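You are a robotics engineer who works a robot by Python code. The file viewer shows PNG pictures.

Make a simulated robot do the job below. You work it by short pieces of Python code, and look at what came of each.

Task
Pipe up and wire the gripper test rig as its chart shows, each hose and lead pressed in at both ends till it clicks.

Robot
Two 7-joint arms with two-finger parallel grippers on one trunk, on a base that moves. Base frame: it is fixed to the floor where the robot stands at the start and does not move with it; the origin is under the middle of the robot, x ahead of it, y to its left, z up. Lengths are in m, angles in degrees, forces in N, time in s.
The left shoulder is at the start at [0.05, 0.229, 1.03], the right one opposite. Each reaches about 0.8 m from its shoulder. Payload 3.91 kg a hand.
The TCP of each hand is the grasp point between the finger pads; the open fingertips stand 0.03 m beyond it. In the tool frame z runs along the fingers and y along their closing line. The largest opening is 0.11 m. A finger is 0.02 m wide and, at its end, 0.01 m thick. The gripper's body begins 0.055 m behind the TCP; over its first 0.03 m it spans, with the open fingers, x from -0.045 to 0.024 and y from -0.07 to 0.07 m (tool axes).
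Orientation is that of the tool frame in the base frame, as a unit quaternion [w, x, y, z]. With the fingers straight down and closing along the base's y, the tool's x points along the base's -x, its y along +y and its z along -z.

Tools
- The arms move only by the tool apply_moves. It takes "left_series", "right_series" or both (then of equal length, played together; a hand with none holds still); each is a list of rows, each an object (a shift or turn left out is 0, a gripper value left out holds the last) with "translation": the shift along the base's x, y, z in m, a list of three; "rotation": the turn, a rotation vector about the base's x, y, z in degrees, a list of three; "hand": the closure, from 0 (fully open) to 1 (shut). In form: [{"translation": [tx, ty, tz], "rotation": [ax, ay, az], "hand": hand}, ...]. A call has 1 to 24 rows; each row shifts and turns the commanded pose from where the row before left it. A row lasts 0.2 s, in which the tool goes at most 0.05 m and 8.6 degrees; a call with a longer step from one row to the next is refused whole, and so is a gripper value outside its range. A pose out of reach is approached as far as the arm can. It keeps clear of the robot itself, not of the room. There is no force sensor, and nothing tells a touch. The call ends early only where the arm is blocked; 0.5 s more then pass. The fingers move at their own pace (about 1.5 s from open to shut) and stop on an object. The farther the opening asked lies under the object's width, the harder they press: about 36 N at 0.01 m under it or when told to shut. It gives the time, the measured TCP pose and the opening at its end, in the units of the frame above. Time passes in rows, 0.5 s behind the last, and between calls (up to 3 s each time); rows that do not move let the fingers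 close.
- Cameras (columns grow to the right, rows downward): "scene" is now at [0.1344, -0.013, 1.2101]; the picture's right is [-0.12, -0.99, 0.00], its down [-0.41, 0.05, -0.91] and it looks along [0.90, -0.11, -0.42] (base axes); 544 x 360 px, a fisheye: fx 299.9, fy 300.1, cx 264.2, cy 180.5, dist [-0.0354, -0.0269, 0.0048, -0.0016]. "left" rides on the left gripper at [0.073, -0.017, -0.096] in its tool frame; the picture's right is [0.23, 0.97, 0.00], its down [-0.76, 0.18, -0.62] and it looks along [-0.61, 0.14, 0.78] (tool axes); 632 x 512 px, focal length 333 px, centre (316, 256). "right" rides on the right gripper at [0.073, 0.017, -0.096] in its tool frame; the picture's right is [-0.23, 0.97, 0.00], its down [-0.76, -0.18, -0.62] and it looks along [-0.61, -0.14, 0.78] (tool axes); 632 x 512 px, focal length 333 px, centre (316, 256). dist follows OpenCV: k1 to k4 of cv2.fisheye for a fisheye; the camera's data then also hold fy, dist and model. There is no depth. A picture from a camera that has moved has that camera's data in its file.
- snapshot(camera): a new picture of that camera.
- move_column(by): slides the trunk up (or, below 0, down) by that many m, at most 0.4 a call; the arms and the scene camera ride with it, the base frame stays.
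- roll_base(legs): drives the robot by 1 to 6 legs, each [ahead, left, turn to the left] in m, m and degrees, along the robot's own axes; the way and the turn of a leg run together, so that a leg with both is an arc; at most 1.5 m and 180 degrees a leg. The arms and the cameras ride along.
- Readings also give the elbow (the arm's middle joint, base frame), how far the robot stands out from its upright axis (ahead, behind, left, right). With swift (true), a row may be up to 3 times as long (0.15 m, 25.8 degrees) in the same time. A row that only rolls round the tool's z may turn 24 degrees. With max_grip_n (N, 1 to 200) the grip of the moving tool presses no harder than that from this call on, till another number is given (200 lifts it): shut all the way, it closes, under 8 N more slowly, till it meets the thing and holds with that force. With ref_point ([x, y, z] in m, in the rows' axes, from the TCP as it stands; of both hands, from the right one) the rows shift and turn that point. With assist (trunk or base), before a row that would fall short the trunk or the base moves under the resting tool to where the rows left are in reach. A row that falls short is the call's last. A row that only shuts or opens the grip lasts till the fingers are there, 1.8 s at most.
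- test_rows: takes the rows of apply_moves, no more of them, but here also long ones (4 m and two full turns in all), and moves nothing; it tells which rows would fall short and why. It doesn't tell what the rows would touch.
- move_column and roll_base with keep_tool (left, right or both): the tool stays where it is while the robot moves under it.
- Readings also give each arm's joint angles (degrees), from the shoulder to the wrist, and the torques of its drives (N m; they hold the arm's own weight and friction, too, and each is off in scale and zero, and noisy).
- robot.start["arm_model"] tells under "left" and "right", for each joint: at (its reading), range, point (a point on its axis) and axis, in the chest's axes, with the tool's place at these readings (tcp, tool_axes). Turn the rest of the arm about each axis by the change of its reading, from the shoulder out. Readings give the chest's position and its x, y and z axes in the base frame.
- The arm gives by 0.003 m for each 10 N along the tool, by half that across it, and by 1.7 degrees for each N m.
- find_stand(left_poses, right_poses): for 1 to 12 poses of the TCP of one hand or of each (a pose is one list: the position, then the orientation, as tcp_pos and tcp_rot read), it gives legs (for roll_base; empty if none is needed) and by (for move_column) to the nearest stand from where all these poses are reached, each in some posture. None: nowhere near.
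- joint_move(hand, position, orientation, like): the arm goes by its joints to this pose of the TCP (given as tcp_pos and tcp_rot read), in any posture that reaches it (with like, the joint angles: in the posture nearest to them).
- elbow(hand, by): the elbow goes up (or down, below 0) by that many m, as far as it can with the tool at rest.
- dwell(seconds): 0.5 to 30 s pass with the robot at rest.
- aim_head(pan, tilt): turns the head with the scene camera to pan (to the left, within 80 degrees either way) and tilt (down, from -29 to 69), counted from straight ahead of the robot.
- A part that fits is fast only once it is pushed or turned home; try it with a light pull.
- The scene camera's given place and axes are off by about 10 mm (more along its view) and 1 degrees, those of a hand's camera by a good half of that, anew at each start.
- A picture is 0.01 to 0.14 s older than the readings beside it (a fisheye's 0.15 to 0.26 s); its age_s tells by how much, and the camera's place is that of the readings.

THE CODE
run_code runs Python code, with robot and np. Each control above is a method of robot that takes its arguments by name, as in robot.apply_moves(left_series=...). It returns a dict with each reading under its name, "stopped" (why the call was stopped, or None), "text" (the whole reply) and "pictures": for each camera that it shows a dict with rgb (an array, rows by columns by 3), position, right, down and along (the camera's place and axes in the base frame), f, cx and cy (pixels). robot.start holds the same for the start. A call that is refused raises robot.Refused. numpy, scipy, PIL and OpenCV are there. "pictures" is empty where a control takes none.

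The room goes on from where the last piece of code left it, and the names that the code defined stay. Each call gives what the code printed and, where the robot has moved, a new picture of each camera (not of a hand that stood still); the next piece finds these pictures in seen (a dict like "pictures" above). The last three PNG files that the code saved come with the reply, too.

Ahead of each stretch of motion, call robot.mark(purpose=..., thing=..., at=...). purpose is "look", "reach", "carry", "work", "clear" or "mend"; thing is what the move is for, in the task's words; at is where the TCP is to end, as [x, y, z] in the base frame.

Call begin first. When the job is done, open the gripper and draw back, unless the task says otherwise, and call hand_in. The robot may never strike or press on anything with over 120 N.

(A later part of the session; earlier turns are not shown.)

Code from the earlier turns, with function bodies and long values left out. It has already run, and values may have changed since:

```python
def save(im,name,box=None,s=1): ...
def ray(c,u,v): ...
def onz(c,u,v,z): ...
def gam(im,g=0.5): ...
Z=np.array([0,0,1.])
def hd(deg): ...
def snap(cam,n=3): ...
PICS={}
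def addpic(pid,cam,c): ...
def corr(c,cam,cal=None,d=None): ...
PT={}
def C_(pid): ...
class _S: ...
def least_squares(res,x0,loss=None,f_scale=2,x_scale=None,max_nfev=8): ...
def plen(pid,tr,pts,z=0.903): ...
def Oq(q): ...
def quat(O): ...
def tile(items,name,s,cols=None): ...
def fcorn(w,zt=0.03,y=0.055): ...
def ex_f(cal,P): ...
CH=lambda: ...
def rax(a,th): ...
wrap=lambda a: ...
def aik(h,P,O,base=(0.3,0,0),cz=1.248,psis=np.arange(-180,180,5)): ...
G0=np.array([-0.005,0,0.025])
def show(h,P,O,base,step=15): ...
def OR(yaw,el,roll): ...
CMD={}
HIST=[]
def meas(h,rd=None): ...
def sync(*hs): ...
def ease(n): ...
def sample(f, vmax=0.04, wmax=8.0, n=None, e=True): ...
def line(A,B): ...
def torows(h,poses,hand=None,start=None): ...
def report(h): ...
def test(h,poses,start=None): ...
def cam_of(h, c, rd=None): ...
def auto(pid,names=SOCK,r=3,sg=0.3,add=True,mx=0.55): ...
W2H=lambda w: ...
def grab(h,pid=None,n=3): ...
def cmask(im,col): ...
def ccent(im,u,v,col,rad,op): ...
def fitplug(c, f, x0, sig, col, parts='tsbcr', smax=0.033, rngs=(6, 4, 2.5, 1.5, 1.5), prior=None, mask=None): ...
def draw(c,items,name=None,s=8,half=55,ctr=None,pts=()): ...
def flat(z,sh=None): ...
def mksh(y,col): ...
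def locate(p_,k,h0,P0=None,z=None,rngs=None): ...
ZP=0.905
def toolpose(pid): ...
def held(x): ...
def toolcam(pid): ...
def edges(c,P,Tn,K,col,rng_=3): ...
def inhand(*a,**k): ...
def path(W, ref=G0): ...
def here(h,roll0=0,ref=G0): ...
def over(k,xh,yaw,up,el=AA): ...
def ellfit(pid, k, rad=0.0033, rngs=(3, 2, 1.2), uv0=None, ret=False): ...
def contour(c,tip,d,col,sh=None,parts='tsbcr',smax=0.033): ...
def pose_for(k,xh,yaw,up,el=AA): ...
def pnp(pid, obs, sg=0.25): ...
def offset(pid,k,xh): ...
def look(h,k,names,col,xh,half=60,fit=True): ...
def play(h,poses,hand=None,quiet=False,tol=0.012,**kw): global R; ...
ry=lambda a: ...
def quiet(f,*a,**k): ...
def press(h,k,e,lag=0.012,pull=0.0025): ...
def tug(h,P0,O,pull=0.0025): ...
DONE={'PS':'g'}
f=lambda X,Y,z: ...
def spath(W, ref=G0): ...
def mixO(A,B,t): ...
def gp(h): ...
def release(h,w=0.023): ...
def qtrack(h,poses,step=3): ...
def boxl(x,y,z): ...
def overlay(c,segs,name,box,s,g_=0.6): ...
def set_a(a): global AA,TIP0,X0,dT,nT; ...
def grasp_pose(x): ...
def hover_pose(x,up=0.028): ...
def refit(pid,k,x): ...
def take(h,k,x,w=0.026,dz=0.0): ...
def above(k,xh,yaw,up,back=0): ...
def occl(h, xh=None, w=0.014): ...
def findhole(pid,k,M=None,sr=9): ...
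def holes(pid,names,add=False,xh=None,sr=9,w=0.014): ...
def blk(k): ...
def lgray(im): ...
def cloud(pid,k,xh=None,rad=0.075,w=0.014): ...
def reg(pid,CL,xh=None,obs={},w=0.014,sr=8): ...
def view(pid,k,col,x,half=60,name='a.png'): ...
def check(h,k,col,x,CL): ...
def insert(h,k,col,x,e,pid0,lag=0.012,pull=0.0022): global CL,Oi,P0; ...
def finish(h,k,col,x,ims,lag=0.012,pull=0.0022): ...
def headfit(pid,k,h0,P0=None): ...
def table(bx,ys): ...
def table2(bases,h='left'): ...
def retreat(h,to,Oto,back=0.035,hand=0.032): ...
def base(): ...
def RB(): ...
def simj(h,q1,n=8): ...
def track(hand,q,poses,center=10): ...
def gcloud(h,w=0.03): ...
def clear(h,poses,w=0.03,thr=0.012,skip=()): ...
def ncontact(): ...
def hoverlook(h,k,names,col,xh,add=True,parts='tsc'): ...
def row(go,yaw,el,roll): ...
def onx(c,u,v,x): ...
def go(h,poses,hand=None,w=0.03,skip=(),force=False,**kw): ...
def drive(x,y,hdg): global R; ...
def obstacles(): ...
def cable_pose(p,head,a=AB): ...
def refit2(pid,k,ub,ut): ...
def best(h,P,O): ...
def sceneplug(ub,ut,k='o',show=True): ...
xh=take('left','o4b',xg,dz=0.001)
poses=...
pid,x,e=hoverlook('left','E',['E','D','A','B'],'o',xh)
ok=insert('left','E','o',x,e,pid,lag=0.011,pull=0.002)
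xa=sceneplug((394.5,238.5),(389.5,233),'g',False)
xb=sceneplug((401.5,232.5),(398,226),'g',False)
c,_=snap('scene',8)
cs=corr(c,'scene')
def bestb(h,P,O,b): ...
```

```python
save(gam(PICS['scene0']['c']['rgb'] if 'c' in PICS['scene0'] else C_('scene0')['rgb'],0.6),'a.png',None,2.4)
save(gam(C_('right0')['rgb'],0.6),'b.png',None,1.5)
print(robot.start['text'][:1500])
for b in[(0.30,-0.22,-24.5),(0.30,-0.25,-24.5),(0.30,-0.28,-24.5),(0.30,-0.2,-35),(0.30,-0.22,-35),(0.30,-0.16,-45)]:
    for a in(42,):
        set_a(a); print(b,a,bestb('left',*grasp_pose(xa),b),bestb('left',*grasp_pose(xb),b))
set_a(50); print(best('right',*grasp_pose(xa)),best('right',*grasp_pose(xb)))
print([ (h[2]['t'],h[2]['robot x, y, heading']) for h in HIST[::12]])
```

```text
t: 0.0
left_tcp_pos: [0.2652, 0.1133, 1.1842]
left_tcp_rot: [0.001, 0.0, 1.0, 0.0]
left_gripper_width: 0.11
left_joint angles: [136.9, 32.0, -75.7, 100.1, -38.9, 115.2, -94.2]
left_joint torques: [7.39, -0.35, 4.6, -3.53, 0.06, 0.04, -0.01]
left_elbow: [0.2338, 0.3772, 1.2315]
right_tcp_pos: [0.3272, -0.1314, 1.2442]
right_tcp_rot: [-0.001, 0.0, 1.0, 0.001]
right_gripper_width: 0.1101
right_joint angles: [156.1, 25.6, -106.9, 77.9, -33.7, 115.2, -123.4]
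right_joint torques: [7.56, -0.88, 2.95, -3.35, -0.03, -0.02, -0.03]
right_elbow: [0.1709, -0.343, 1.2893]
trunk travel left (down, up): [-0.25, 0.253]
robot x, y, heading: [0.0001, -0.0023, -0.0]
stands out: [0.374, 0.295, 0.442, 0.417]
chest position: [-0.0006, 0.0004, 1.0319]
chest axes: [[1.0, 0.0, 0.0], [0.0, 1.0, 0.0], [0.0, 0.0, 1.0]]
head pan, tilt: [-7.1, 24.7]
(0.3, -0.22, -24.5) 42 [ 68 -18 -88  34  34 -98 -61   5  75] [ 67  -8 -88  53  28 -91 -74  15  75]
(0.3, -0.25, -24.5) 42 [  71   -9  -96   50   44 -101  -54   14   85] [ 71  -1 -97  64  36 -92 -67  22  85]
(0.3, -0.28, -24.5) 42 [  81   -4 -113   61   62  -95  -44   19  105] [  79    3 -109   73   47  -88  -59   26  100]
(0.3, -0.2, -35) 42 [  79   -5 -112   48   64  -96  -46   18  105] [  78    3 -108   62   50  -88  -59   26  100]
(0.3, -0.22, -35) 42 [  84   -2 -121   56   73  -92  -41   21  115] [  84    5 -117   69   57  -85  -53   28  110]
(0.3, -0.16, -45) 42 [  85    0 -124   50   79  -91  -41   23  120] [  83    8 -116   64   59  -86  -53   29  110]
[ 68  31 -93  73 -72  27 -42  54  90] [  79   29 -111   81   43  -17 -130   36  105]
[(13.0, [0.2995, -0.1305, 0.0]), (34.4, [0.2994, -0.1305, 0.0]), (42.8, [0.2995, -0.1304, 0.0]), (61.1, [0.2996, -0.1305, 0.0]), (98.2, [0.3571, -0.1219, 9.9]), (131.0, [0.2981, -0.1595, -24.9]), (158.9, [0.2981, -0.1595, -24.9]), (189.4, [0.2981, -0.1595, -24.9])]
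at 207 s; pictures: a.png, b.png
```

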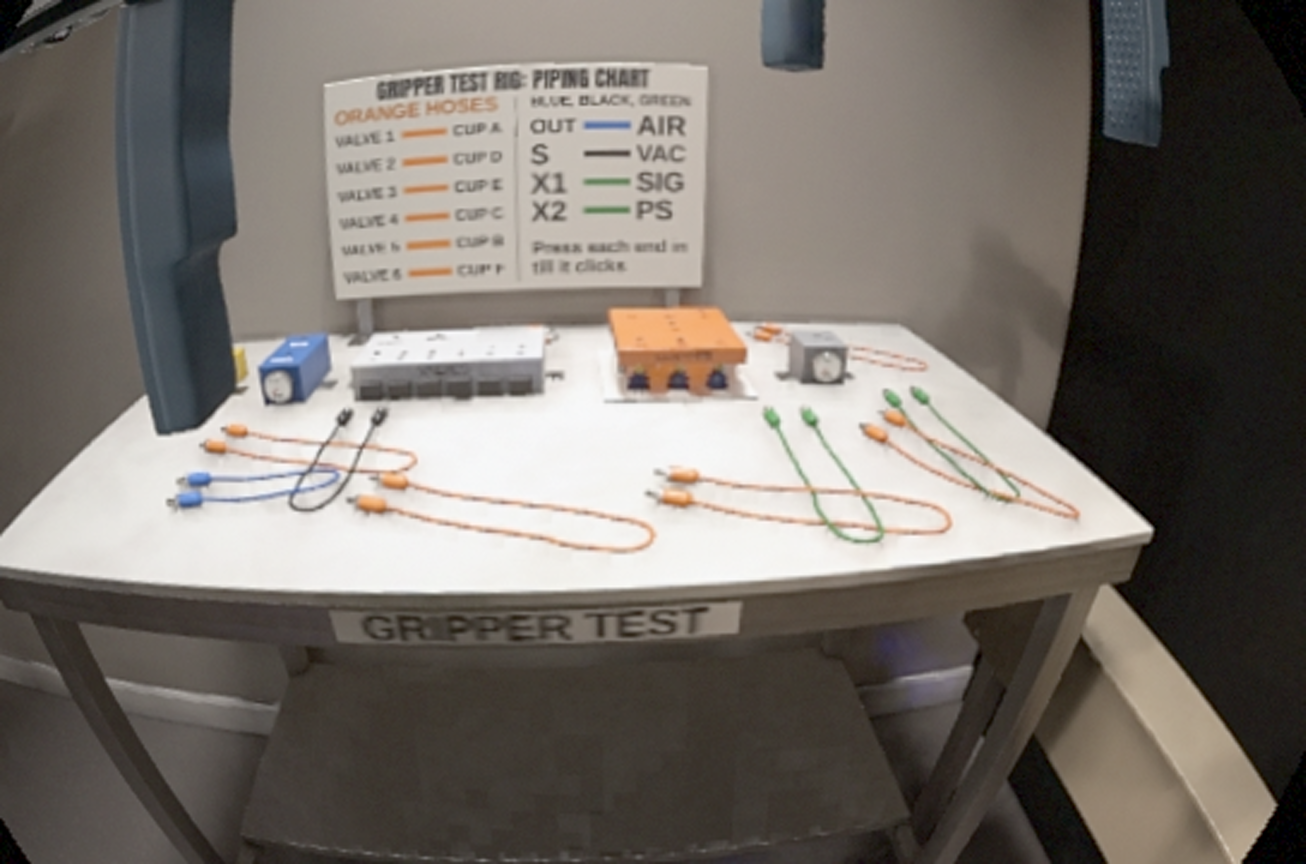

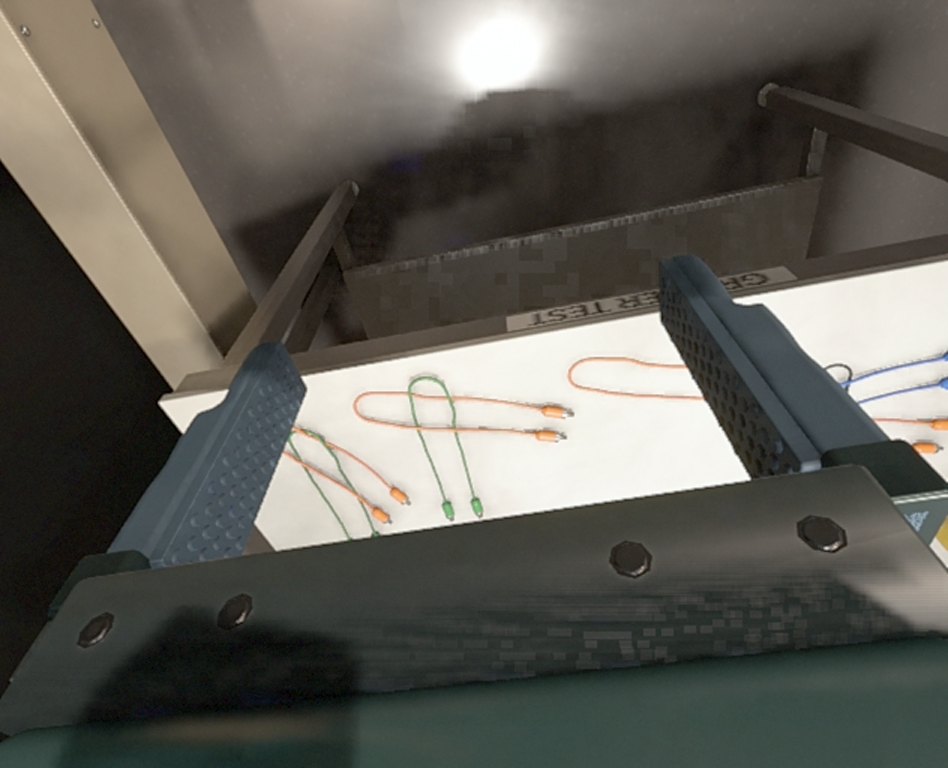

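```python
c0=C_('scene0'); r0=C_('right0')
p,d=ray(c0,1075/2.4,300/2.4); print('corner at x=1.16',p+d*(1.16-p[0])/d[0])
print('leg foot',onz(r0,348/1.5,190/1.5,0.0),onz(r0,768/1.5,95/1.5,0.0))
for z in(0.15,0.2,0.25,0.3): print(z,onz(r0,345/1.5,272/1.5,z),onz(r0,822/1.5,178/1.5,z),onz(c0,905/2.4,822/2.4,z),onz(c0,243/2.4,840/2.4,z))
print('beam',onz(r0,250/1.5,300/1.5,0),onz(r0,95/1.5,0,0))
set_a(42)
for b in[(0.295,-0.18,-40),(0.295,-0.19,-38),(0.295,-0.17,-42)]: print(b,bestb('left',*grasp_pose(xa),b),bestb('left',*grasp_pose(xb),b))
```

```text
corner at x=1.16 [ 1.16   -0.9558  0.9547]
leg foot [ 0.5848 -0.5131  0.    ] [0.6084 0.532  0.    ]
0.15 [ 0.7389 -0.5542  0.15  ] [0.7747 0.6038 0.15  ] [ 0.7399 -0.5698  0.15  ] [0.7732 0.5886 0.15  ]
0.2 [ 0.7184 -0.5356  0.2   ] [0.7526 0.5737 0.2   ] [ 0.7121 -0.5433  0.2   ] [0.7437 0.56   0.2   ]
0.25 [ 0.6979 -0.517   0.25  ] [0.7306 0.5436 0.25  ] [ 0.6842 -0.5167  0.25  ] [0.7143 0.5313 0.25  ]
0.3 [ 0.6773 -0.4984  0.3   ] [0.7086 0.5135 0.3   ] [ 0.6563 -0.4901  0.3   ] [0.6848 0.5027 0.3   ]
beam [ 0.8196 -0.9221  0.    ] [ 0.0941 -0.8824  0.    ]
(0.295, -0.18, -40) [  81   -2 -116   48   69  -94  -45   21  110] [  81    6 -112   62   54  -87  -56   28  105]
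(0.295, -0.19, -38) [  81   -3 -116   48   69  -94  -45   20  110] [  81    5 -112   63   54  -87  -57   28  105]
(0.295, -0.17, -42) [  83   -2 -120   47   74  -92  -44   21  115] [  83    6 -116   62   59  -85  -55   29  110]
at 207 s; pictures: none, as the robot has not moved
```

```python
g,O=gp('left'); w0=here('left'); set_a(42); xg=xa.copy()
Wp=[w0,row(g-O[:,2]*0.05+[0,0,0.003],*w0[3:]),[0.91,-0.11,1.07,-25,50,20],[0.835,-0.15,1.07,0,49,85]]
poses=sample(path(Wp),0.04,wmax=8.3); print(len(poses))
qtrack('left',poses,3); clear('left',poses,0.03)
release('left')
robot.mark(purpose='reach',thing='plug of the second green lead',at=grasp_pose(xg)[0].tolist())
go('left',poses,hand=[None,None]+[W2H(0.026)]*(len(poses)-2))
drive(0.285,-0.195,-38)
print(np.round(here('left',90),3))
```

```text
11
([75, 65, -79, 106, 59, -57, 35], 0.0)
([75, 68, -77, 125, 48, -76, 30], 0.0)
([83, 59, -87, 130, 45, -90, 20], 0.0)
([91, 52, -96, 127, 48, -93, 15], 0.0)
near: {('fing', 'plugS'): (10.6, 0), ('fing', 'plugE'): (9.7, 0)} of 11
q [75, 68, -77, 125, 48, -75, 30] [91, 52, -96, 127, 48, -93, 15] max err 0.0
near: {('fing', 'plugS'): (10.6, 0), ('fing', 'plugE'): (9.7, 0)} of 11
left t 209.9 tcp [ 0.8178 -0.1454  1.0875] err mm [-0.5 -0.4 -1.1] deg [ 0.12 -0.72 -0.1 ] w 0.0264 q [101, 51, -107, 128, 49, -89, 20] 
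[ 0.0052 -0.0383] -13.544190887841406
None (0.2851, -0.1927, -38.01016117806534) 211.2 [0.502, 0.295, 0.523, 0.588]
[  0.806  -0.31    1.069 -13.593  48.374  84.819]
at 211 s; pictures: scene, right, left
```

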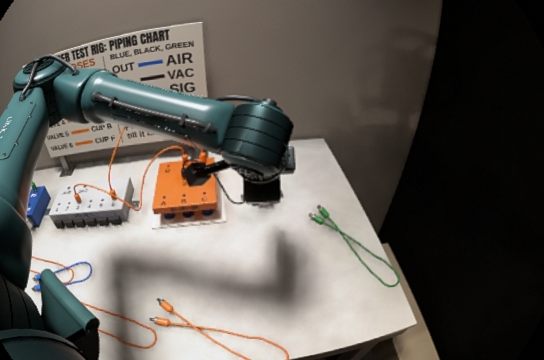

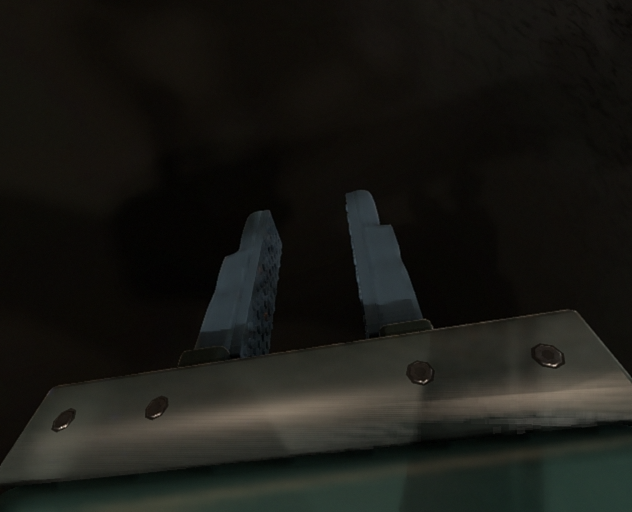

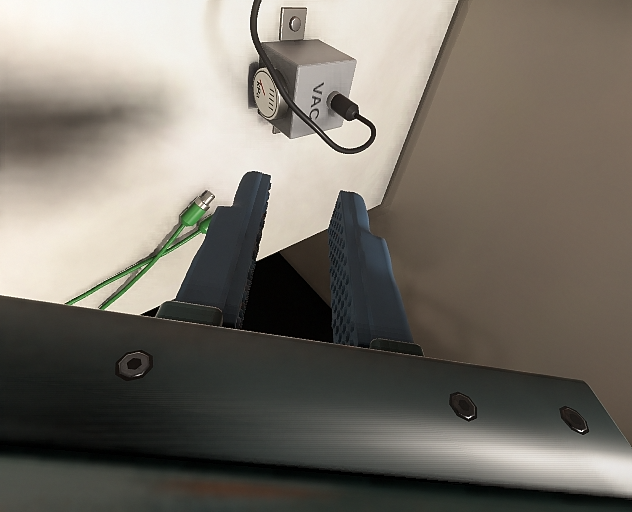

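```python
pid=grab('left'); c=C_(pid); save(c['rgb'],'a.png',(60,175,230,315),6)
x1,info=headfit(pid,'g2a',xa[2],np.array([*xa[:2],ZP])); print(x1,info['rms'],info['n'],xa)
```

```text
[ 0.824  -0.4384 44.3765] 0.36 65.9 [ 0.8248 -0.4381 39.6005]
at 211 s; pictures: a.png
```

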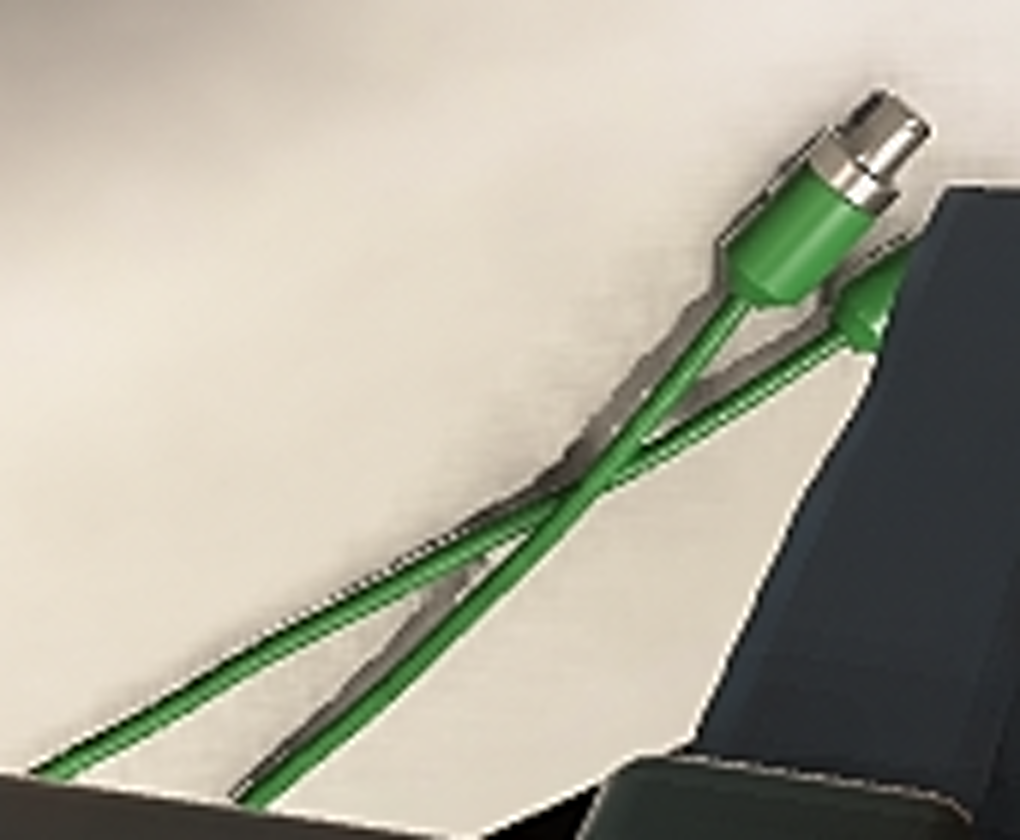

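```python
xg=np.array([x1[0],x1[1],42.]); Ph,Oh=hover_pose(xg); w0=here('left',90)
Wp=[w0,[0.812,-0.39,1.02,18,48,140],row(Ph+[0,0,0.02],xg[2]-2,48,175),row(Ph,xg[2],48,180)]
poses=sample(path(Wp),0.04,wmax=8.3); print(len(poses))
go('left',poses,w=0.026)
pid=grab('left'); xg,info=refit(pid,'g2a',xg); xb,info=headfit(pid,'g2b',xb[2],np.array([*xb[:2],ZP])); print(xb,info['rms'],info['n'])
d_=hd(xg[2]); l_=np.cross(Z,d_); p=np.r_[xb[:2]-xg[:2],0]; print(p@d_,p@l_,xb[2]-xg[2])
```

```text
9
q [98, 20, -114, 95, 64, -96, -7] [80, -1, -106, 48, 62, -100, -47] max err 0.0
near: {} of 9
left t 213.3 tcp [ 0.8123 -0.4478  0.9575] err mm [-0.7  0.5  2.2] deg [ 0.1  -0.04 -0.02] w 0.0264 q [83, -2, -114, 49, 70, -97, -46] 
g2a [ 0.8232 -0.4352 37.3483] rms 0.27 n 66.2
[ 0.8395 -0.455  16.7849] 0.25 31.5
0.0009432025451417611 -0.025617075206684308 -20.56340969081606
at 213 s; pictures: scene, left, a.png
```

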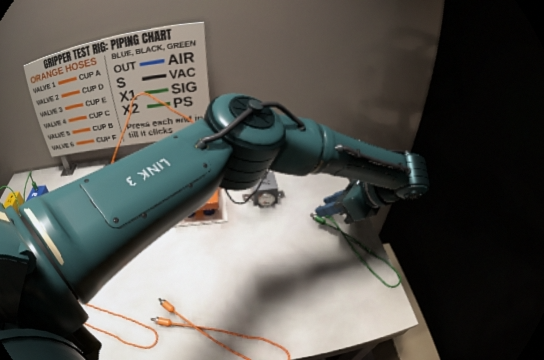

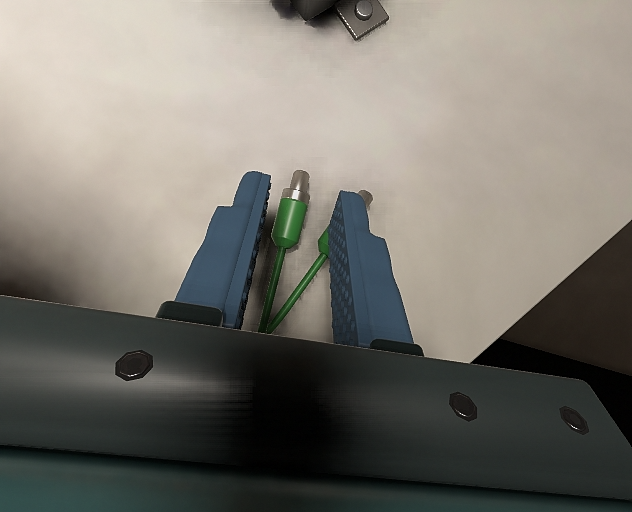

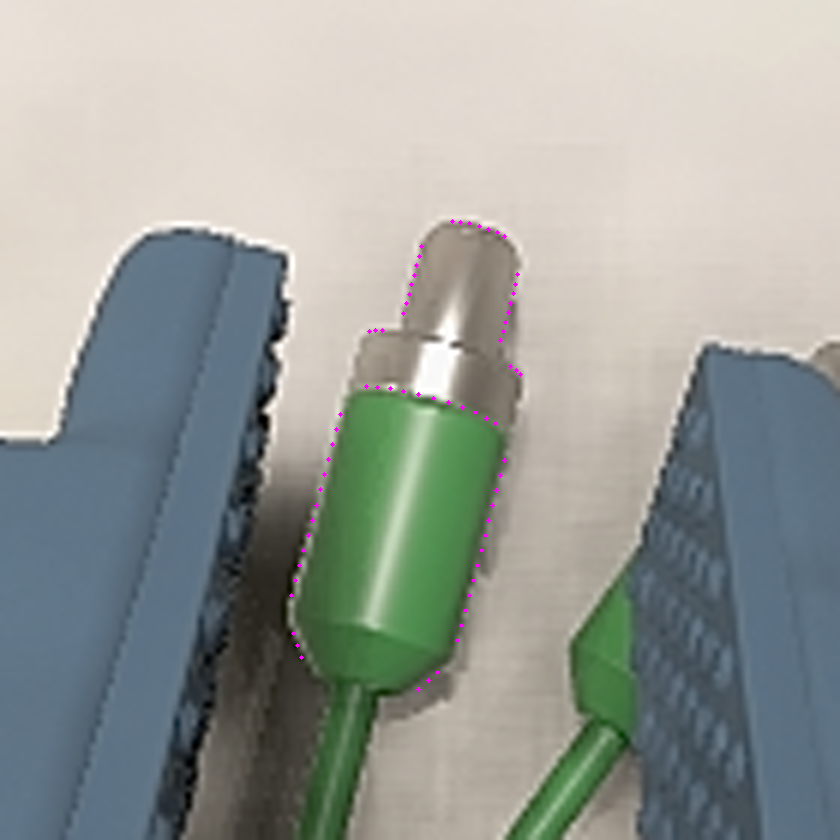

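```python
xh=take('left','g2a',xg+np.r_[l_[:2]*0.0004,0],w=0.018,dz=0.001); print(xh,ncontact()); xh[2]=0.5*(xh[2]+ncontact())
```

```text
left t 215.0 tcp [ 0.8104 -0.4438  0.9288] err mm [-0.8  0.   0.5] deg [-0.1   0.09 -0.41] w 0.0124 q [82, 0, -117, 53, 68, -92, -45] 
l93 in hand d,y,n mm [ 40.69   0.43 -23.75] yaw,pitch [0.47 0.07] rms 0.21 38.1
nominal [ 41.3   0.  -22.3]
[ 0.0407  0.0004 -0.0237  0.4684  0.0661] -0.023417259403459206
at 215 s; pictures: scene, left, a.png
```

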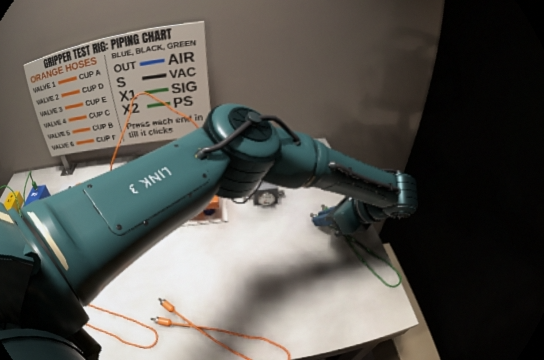

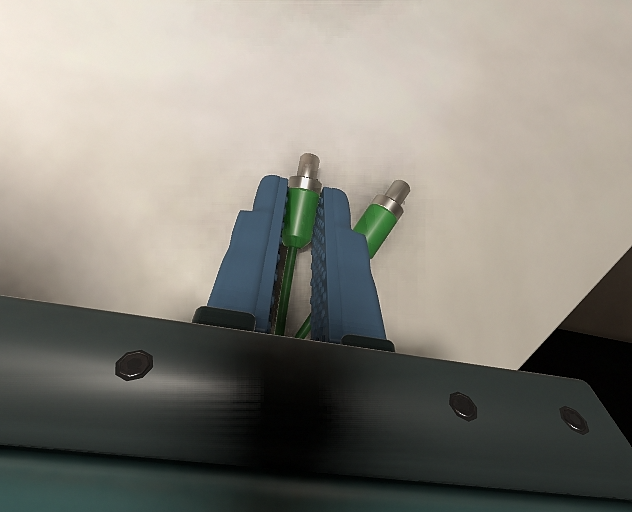

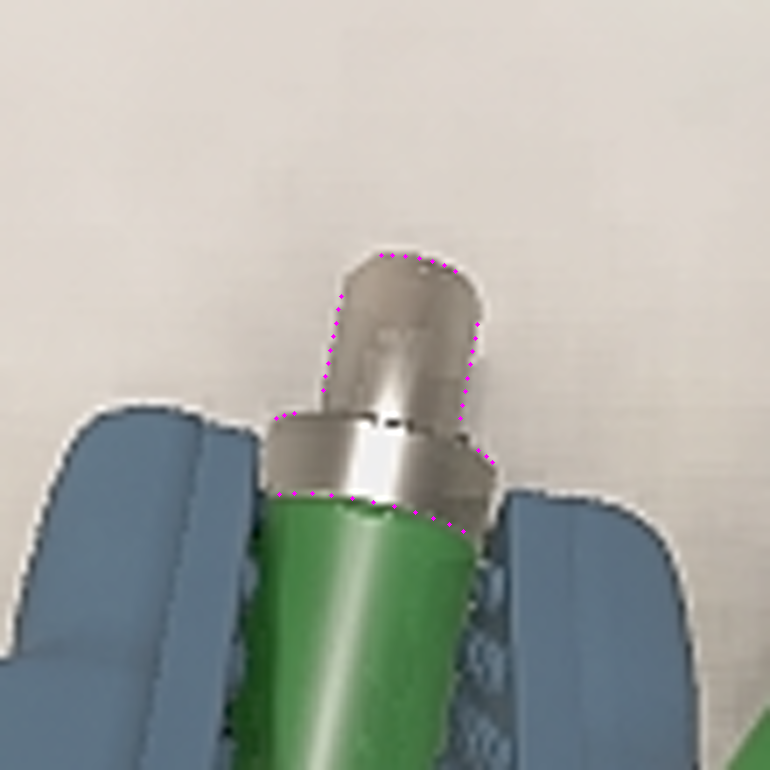

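```python
w0=here('left',180); print(np.round(w0,3))
Wp=[w0,[0.815,-0.44,0.96,28,47,180],[0.78,-0.44,1.10,-10,38,165],[0.745,-0.40,1.24,-55,28,115]]
poses=sample(path(Wp),0.04,wmax=8.3); print(len(poses))
robot.mark(purpose='carry',thing='green lead plug to SIG',at=(PT['SIG']+[-0.015,0.015,0.04]).tolist())
go('left',poses,w=0.0125)
c,_=snap('scene',1); save(gam(c['rgb'],0.9),'a.png',(200,100,480,360),4)
```

```text
[  0.822  -0.436   0.906  37.348  48.    180.   ]
12
q [109, 27, -107, 117, 48, -91, -47] [100, 54, -80, 133, 50, -72, -46] max err 0.0
near: {} of 12
left t 218.0 tcp [ 0.735  -0.3786  1.2551] err mm [-1.6  1.5  1.5] deg [-0.02 -0.35  0.22] w 0.0123 q [117, 54, -99, 134, 51, -64, -39]
at 218 s; pictures: scene, left, a.png
```

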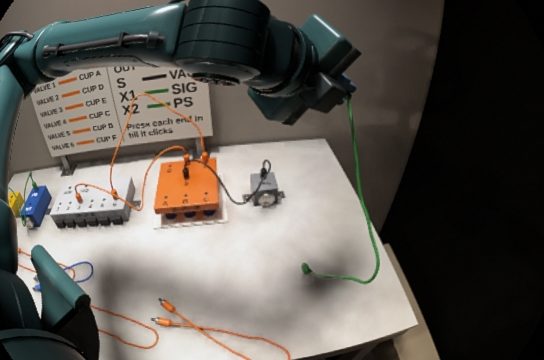

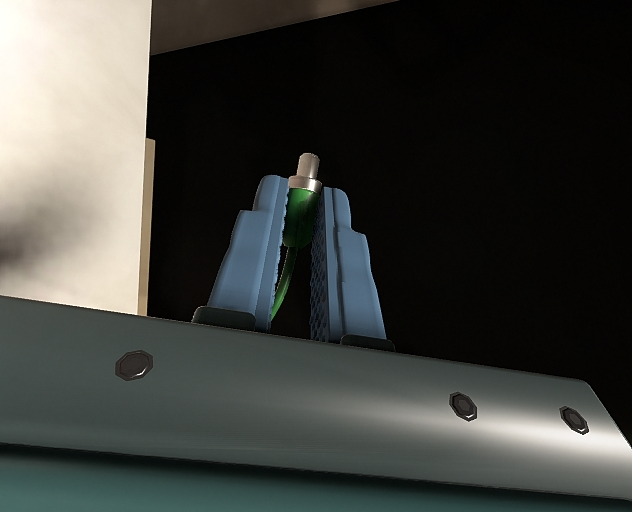

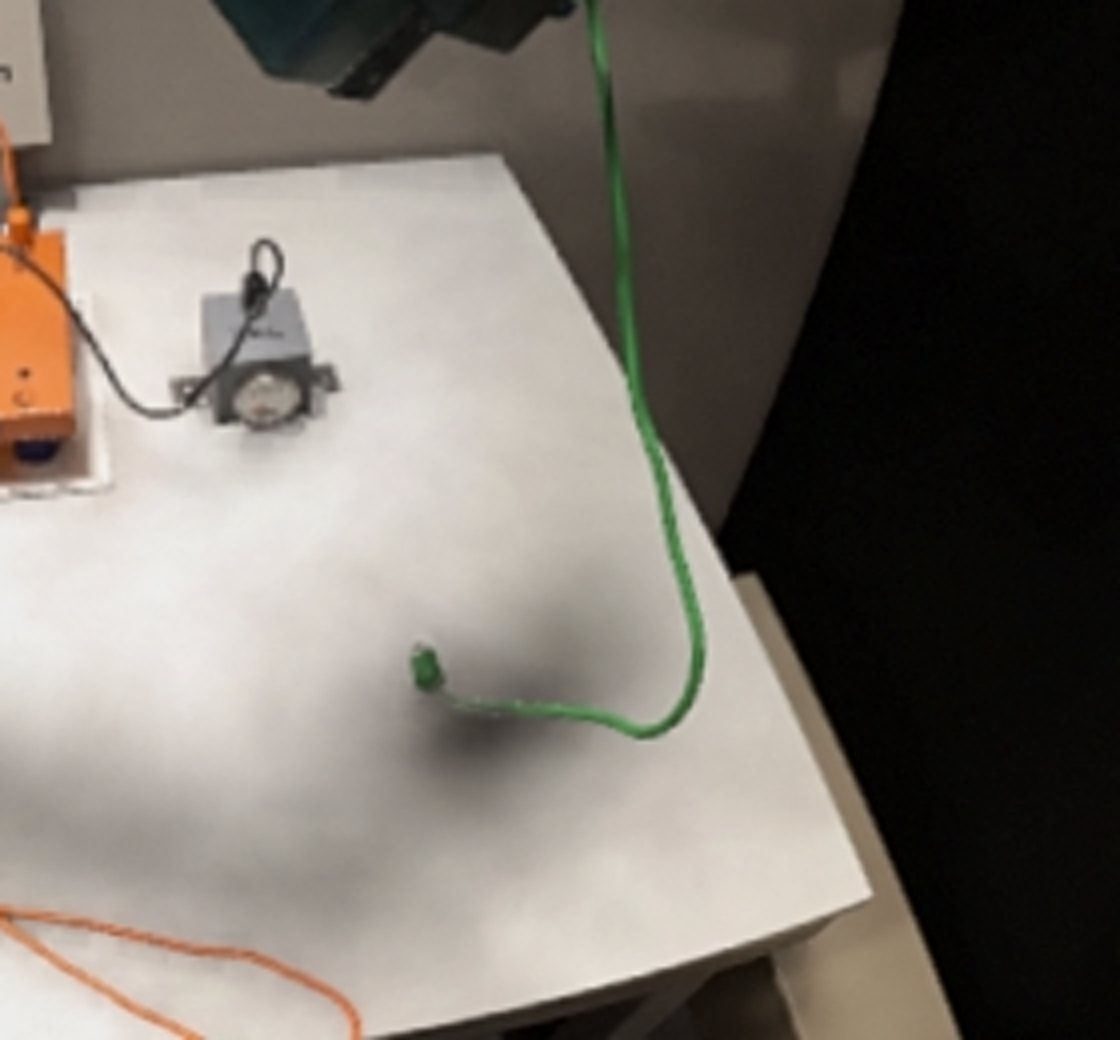

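```python
drive(0.295,-0.03,-24.5)
w0=here('left',120); print(np.round(w0,3)); YG=-45
g1_,O1=above('SIG',xh,YG,0.035,0.012); g2_,O2=above('SIG',xh,YG,0.004)
Wp=[w0,[0.825,-0.01,1.20,-46,38,70],[0.875,0.10,1.14,-47,43,25],[0.945,0.16,1.08,-46,43,3],row(g1_,YG,42,0),row(g2_,YG,42,0)]
poses=sample(path(Wp),0.04,wmax=8.3); print(len(poses)); qtrack('left',poses,2); clear('left',poses+[(poses[-1][0]-[0,0,0.015],poses[-1][1])],0.0125)
print(np.round([np.linalg.norm(p[0]-0.19*p[1][:,2]-(CH()+RB()@[0.05,0.229,0])) for p in poses],2))
```

```text
[-0.0772  0.1458] 13.530760250681666
None (0.2961, -0.0286, -24.44300644171207) 220.7 [0.504, 0.295, 0.531, 0.59]
[  0.791  -0.119   1.241 -41.001  27.84  115.407]
18
([103, 62, -83, 134, 57, -66, -40], 0.0)
([95, 71, -76, 133, 65, -63, -37], 0.0)
([88, 79, -71, 131, 72, -60, -32], 0.0)
([82, 85, -68, 129, 78, -56, -26], 0.0)
([76, 91, -66, 125, 84, -51, -21], 0.0)
([70, 94, -67, 118, 91, -45, -18], 0.0)
([64, 92, -68, 105, 100, -39, -19], 0.0)
([56, 83, -67, 95, 97, -32, -17], 0.0)
([48, 75, -63, 87, 94, -29, -19], 0.0)
([48, 75, -63, 87, 94, -29, -19], 0.0)
near: {('fing', 'V'): (2.2, 18)} of 19
[0.28 0.28 0.28 0.28 0.28 0.29 0.29 0.3  0.31 0.32 0.33 0.35 0.37 0.4  0.43 0.44 0.46 0.47]
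at 221 s; pictures: scene, right, left
```

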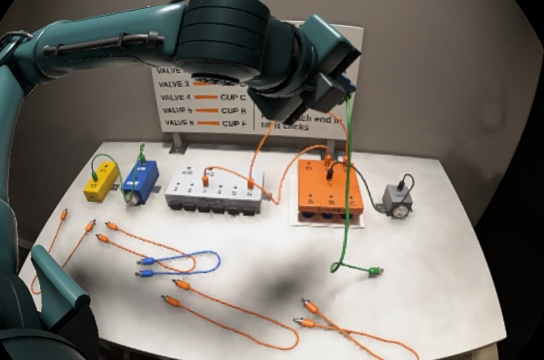

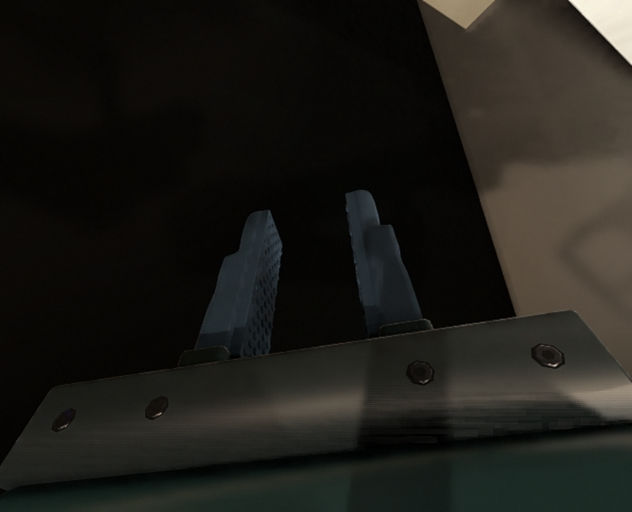

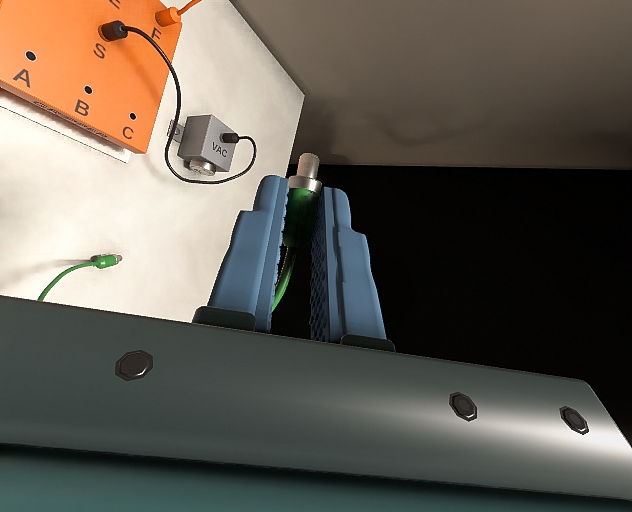

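```python
pid=grab('left'); ob=holes(pid,['A','B','C'],False,xh)
go('left',poses[:-2],w=0.0125)
pid=grab('left'); ob=holes(pid,['SIG','AIR','V2','V1','V4'],False,xh); save(gam(C_(pid)['rgb'],0.8),'a.png',None,1.6)
```

```text
l94 A:d[3.3, 2.3] sc1.00 rms0.16 n36; B:d[2.5, 1.8] sc1.00 rms0.18 n36; C:d[2.1, 1.5] sc1.00 rms0.16 n36
q [79, 88, -67, 127, 81, -54, -24] [56, 83, -67, 95, 97, -32, -17] max err 0.0
near: {} of 16
left t 225.1 tcp [0.958  0.1619 1.04  ] err mm [-1.2  4.1 -2.5] deg [ 0.07 -0.21  0.1 ] w 0.0124 q [98, 83, -115, 95, 104, -26, -19] 
l95 SIG:d[-1.3, 0.4] sc1.00 rms0.18 n36; AIR:d[-2.1, 0.5] sc1.00 rms0.16 n36; V2:none; V1:none; V4:d[-0.8, 0.9] sc1.00 rms0.13 n32
at 225 s; pictures: scene, left, a.png
```

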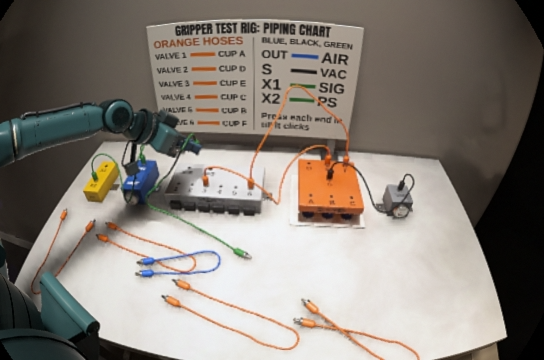

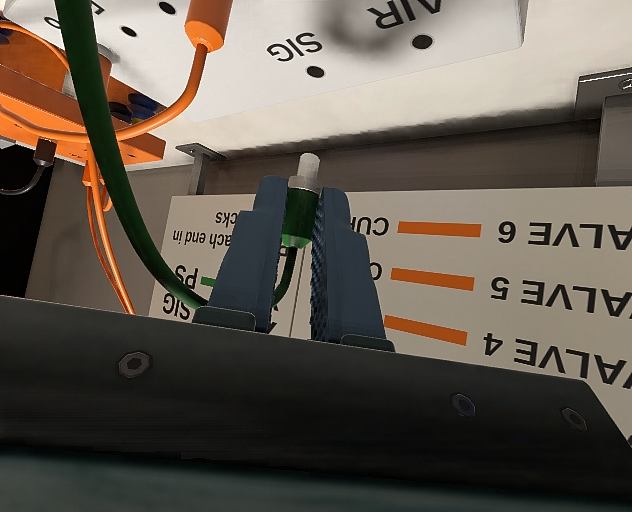

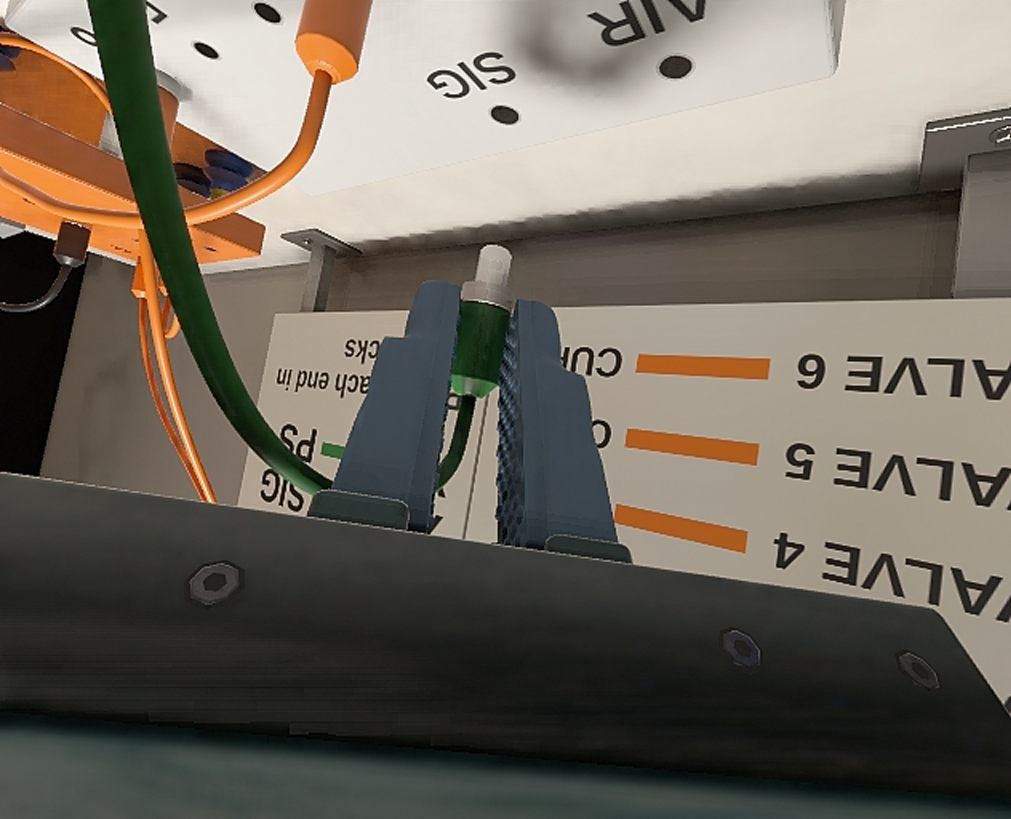

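```python
play('left',[(p+[0.001,-0.003,0.001],o) for p,o in poses[-2:]])
pid,x,e=hoverlook('left','SIG',['SIG','AIR','V2','V4','V5'],'g',xh)
```

```text
left t 226.1 tcp [0.9757 0.1407 0.9904] err mm [-1.9  3.1  0.4] deg [-0.01 -0.13  0.11] w 0.0123 q [89, 75, -114, 88, 110, -18, -24] 
l96 in hand d,y,n mm [ 40.53   0.44 -23.55] yaw,pitch [0.92 0.11] rms 0.32 39.3
l96 SIG:d[-4.3, 0.0] sc0.70 rms0.49 n36 BAD; AIR:d[-4.9, -0.2] sc1.00 rms0.20 n36; V2:d[-8.2, -0.9] sc0.62 rms0.32 n36; V4:d[-5.4, -0.1] sc0.51 rms0.25 n19; V5:d[-5.0, -0.1] sc0.72 rms0.14 n26
dp [ 1.   1.  -0.2] {'AIR': [-0.0, 0.0], 'V2': [0.1, 0.0], 'V4': [-0.1, -0.0], 'V5': [0.0, -0.0]}
tip-hole mm [0.38 1.52 4.73] tool-cmd [-1.    4.38 -0.27] axis [ 0.012  0.013 -1.   ]
at 226 s; pictures: scene, left, a.png
```

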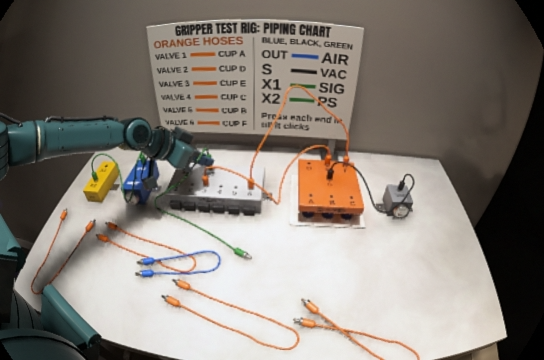

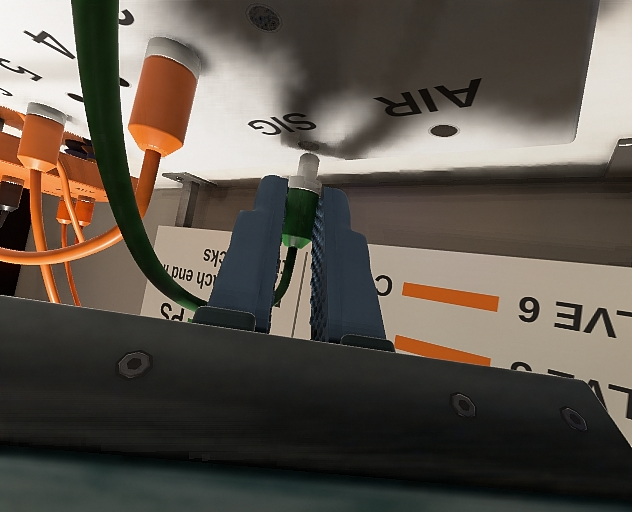

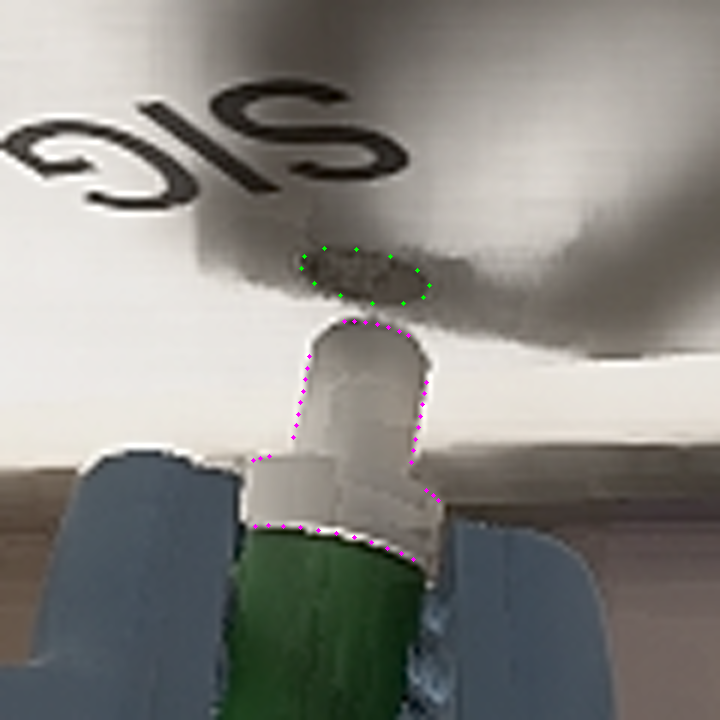

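```python
ok=insert('left','SIG','g',x,e,pid,lag=0.011,pull=0.002); print(ok,DONE)
```

```text
left t 227.5 tcp [0.9755 0.1399 0.9821] err mm [-1.7  3.9  2.4] deg [-0.39 -0.45  0.16] w 0.0123 q [88, 74, -114, 87, 111, -16, -24] 
reg [-0.   0.7 -0.6] [ 0.04  0.14 -0.09] n 1165/1502 rms 0.28
slip -0.22 tip-hole mm [-0.08 -0.34 -3.88] tool-cmd [-1.07  4.16  1.08] axis [ 0.013  0.011 -1.   ]
left t 228.4 tcp [0.9752 0.1387 0.9744] err mm [-2.   2.7 10.4] deg [-1.01 -1.13  0.29] w 0.0123 q [85, 74, -113, 86, 113, -15, -27] 
[2.25, -0.78, 1.26, 1.41, -0.09, -1.3, -0.09]
reg [ 0.1  1.5 -0.6] [-0.01  0.05 -0.01] n 1043/1414 rms 0.23
slip -0.26 tip-hole mm [  0.19  -0.31 -10.66] tool-cmd [-1.08  4.3   9.8 ] axis [ 0.018  0.007 -1.   ]
left t 229.2 tcp [0.9756 0.1383 0.9748] err mm [-1.6  2.3 -2.2] deg [0.21 0.1  0.43] w 0.0123 q [87, 74, -114, 87, 110, -16, -23] 
[10.77, -0.8, 8.37, 0.87, 0.27, 1.04, 0.09]
reg [ 0.5  1.8 -0. ] [ 0.    0.08 -0.06] n 1047/1416 rms 0.23
slip -0.26 tip-hole mm [  0.1   -0.18 -10.56] tool-cmd [-0.74  3.92 -2.71] axis [ 0.007  0.019 -1.   ]
HOLDS
True {'PS': 'g', 'X2': 'g', 'F': 'o', 'V6': 'o', 'VAC': 'k', 'S': 'k', 'V3': 'o', 'E': 'o', 'SIG': 'g'}
at 229 s; pictures: scene, left, a.png
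```

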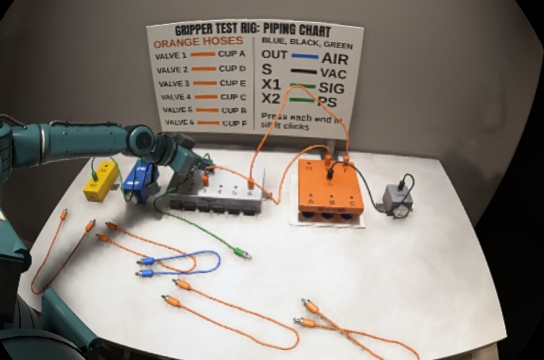

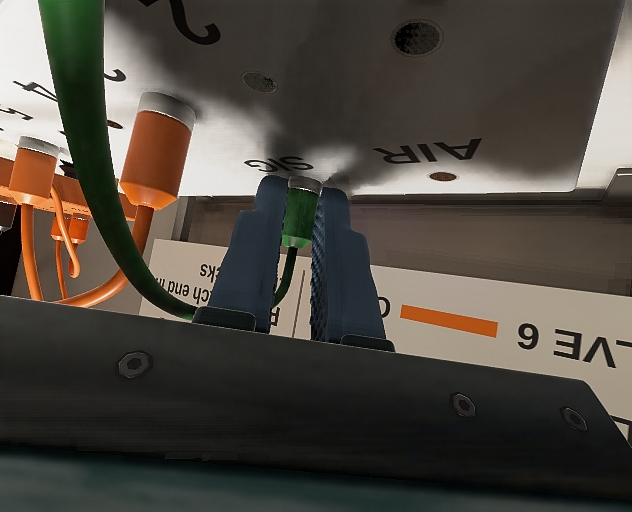

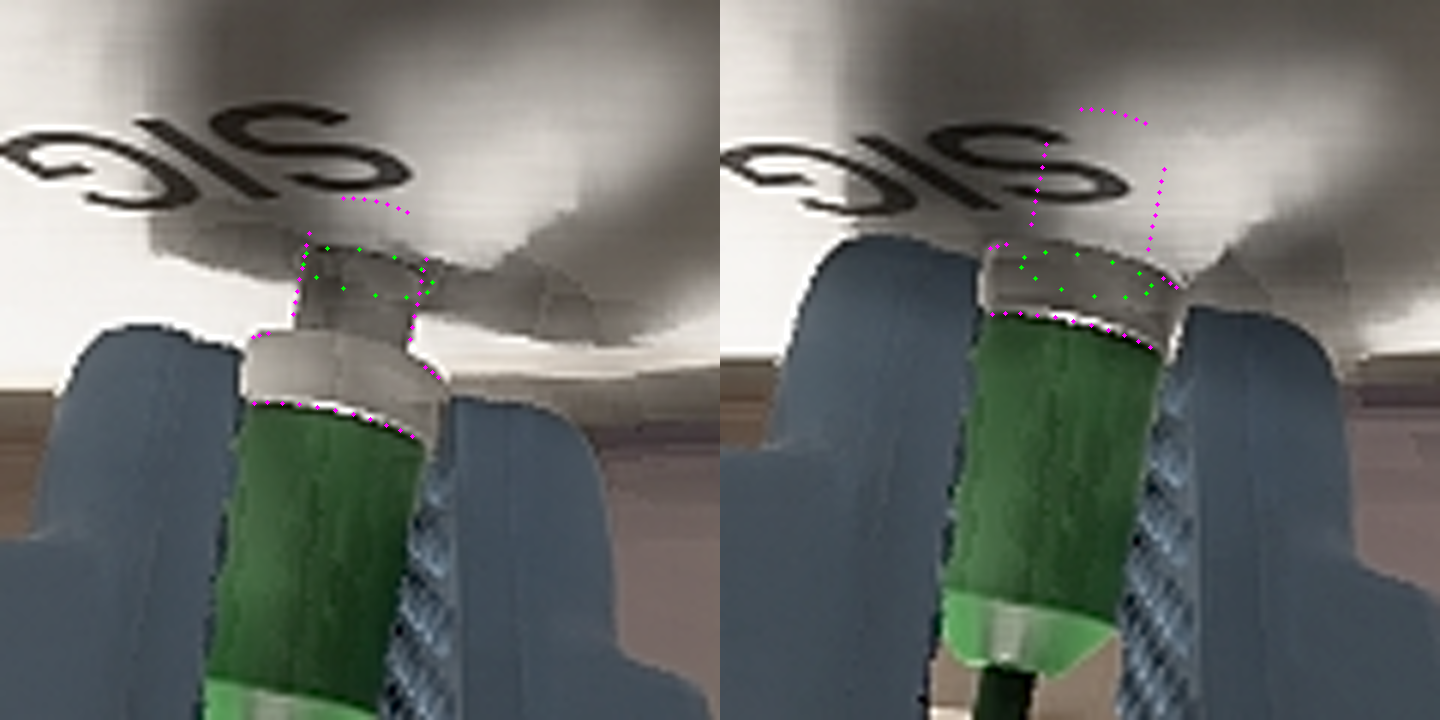

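```python
CMD['left']=(CMD['left'][0]+[-0.0012,0.003,0],CMD['left'][1])
xg=sceneplug((238.5,251.5),(250,257),'g')
set_a(42); Ph,Oh=hover_pose(xg); g,O=gp('left')
poses=sample(spath([(g,O),(g-O[:,2]*0.055+[0,0,0.006],O),(np.array([0.915,0.175,1.075]),mixO(O,Oh,0.2)),(np.array([0.835,0.08,1.05]),mixO(O,Oh,0.7)),(Ph+[0,0.004,0.03],mixO(O,Oh,0.97)),(Ph,Oh)]),0.04)
print(len(poses)); qtrack('left',poses,2); clear('left',poses+[grasp_pose(xg)],0.03); print(robot.test_rows(left_series=torows('left',poses))['text'])
c,_=snap('scene',5); save(gam(c['rgb'],0.8),'b.png',(70,120,290,290),5)
```

```text
init [0.7836 0.0332 0.905 ] -116.2 fit [   0.7818    0.0312 -117.0381] 0.2 69.6
20
([68, 84, -86, 96, 100, -26, -19], 0.0)
([67, 90, -74, 103, 96, -42, 2], 0.0)
([66, 91, -67, 106, 97, -55, 18], 0.0)
([65, 88, -63, 106, 97, -64, 34], 0.0)
([64, 83, -61, 105, 98, -72, 50], 0.0)
([65, 78, -61, 104, 101, -77, 66], 0.0)
([65, 75, -62, 103, 105, -78, 79], 0.0)
([61, 73, -63, 103, 109, -75, 91], 0.0)
([52, 71, -62, 102, 113, -69, 99], 0.0)
([42, 66, -57, 96, 113, -67, 101], 0.0)
([42, 66, -57, 96, 113, -67, 101], 0.0)
near: {('fing', 'plugV3'): (10.6, 0), ('fing', 'plugSIG'): (8.8, 0), ('fing', 'table'): (0.3, 20)} of 21
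every row is in reach
at 229 s; pictures: scene, a.png, b.png
```

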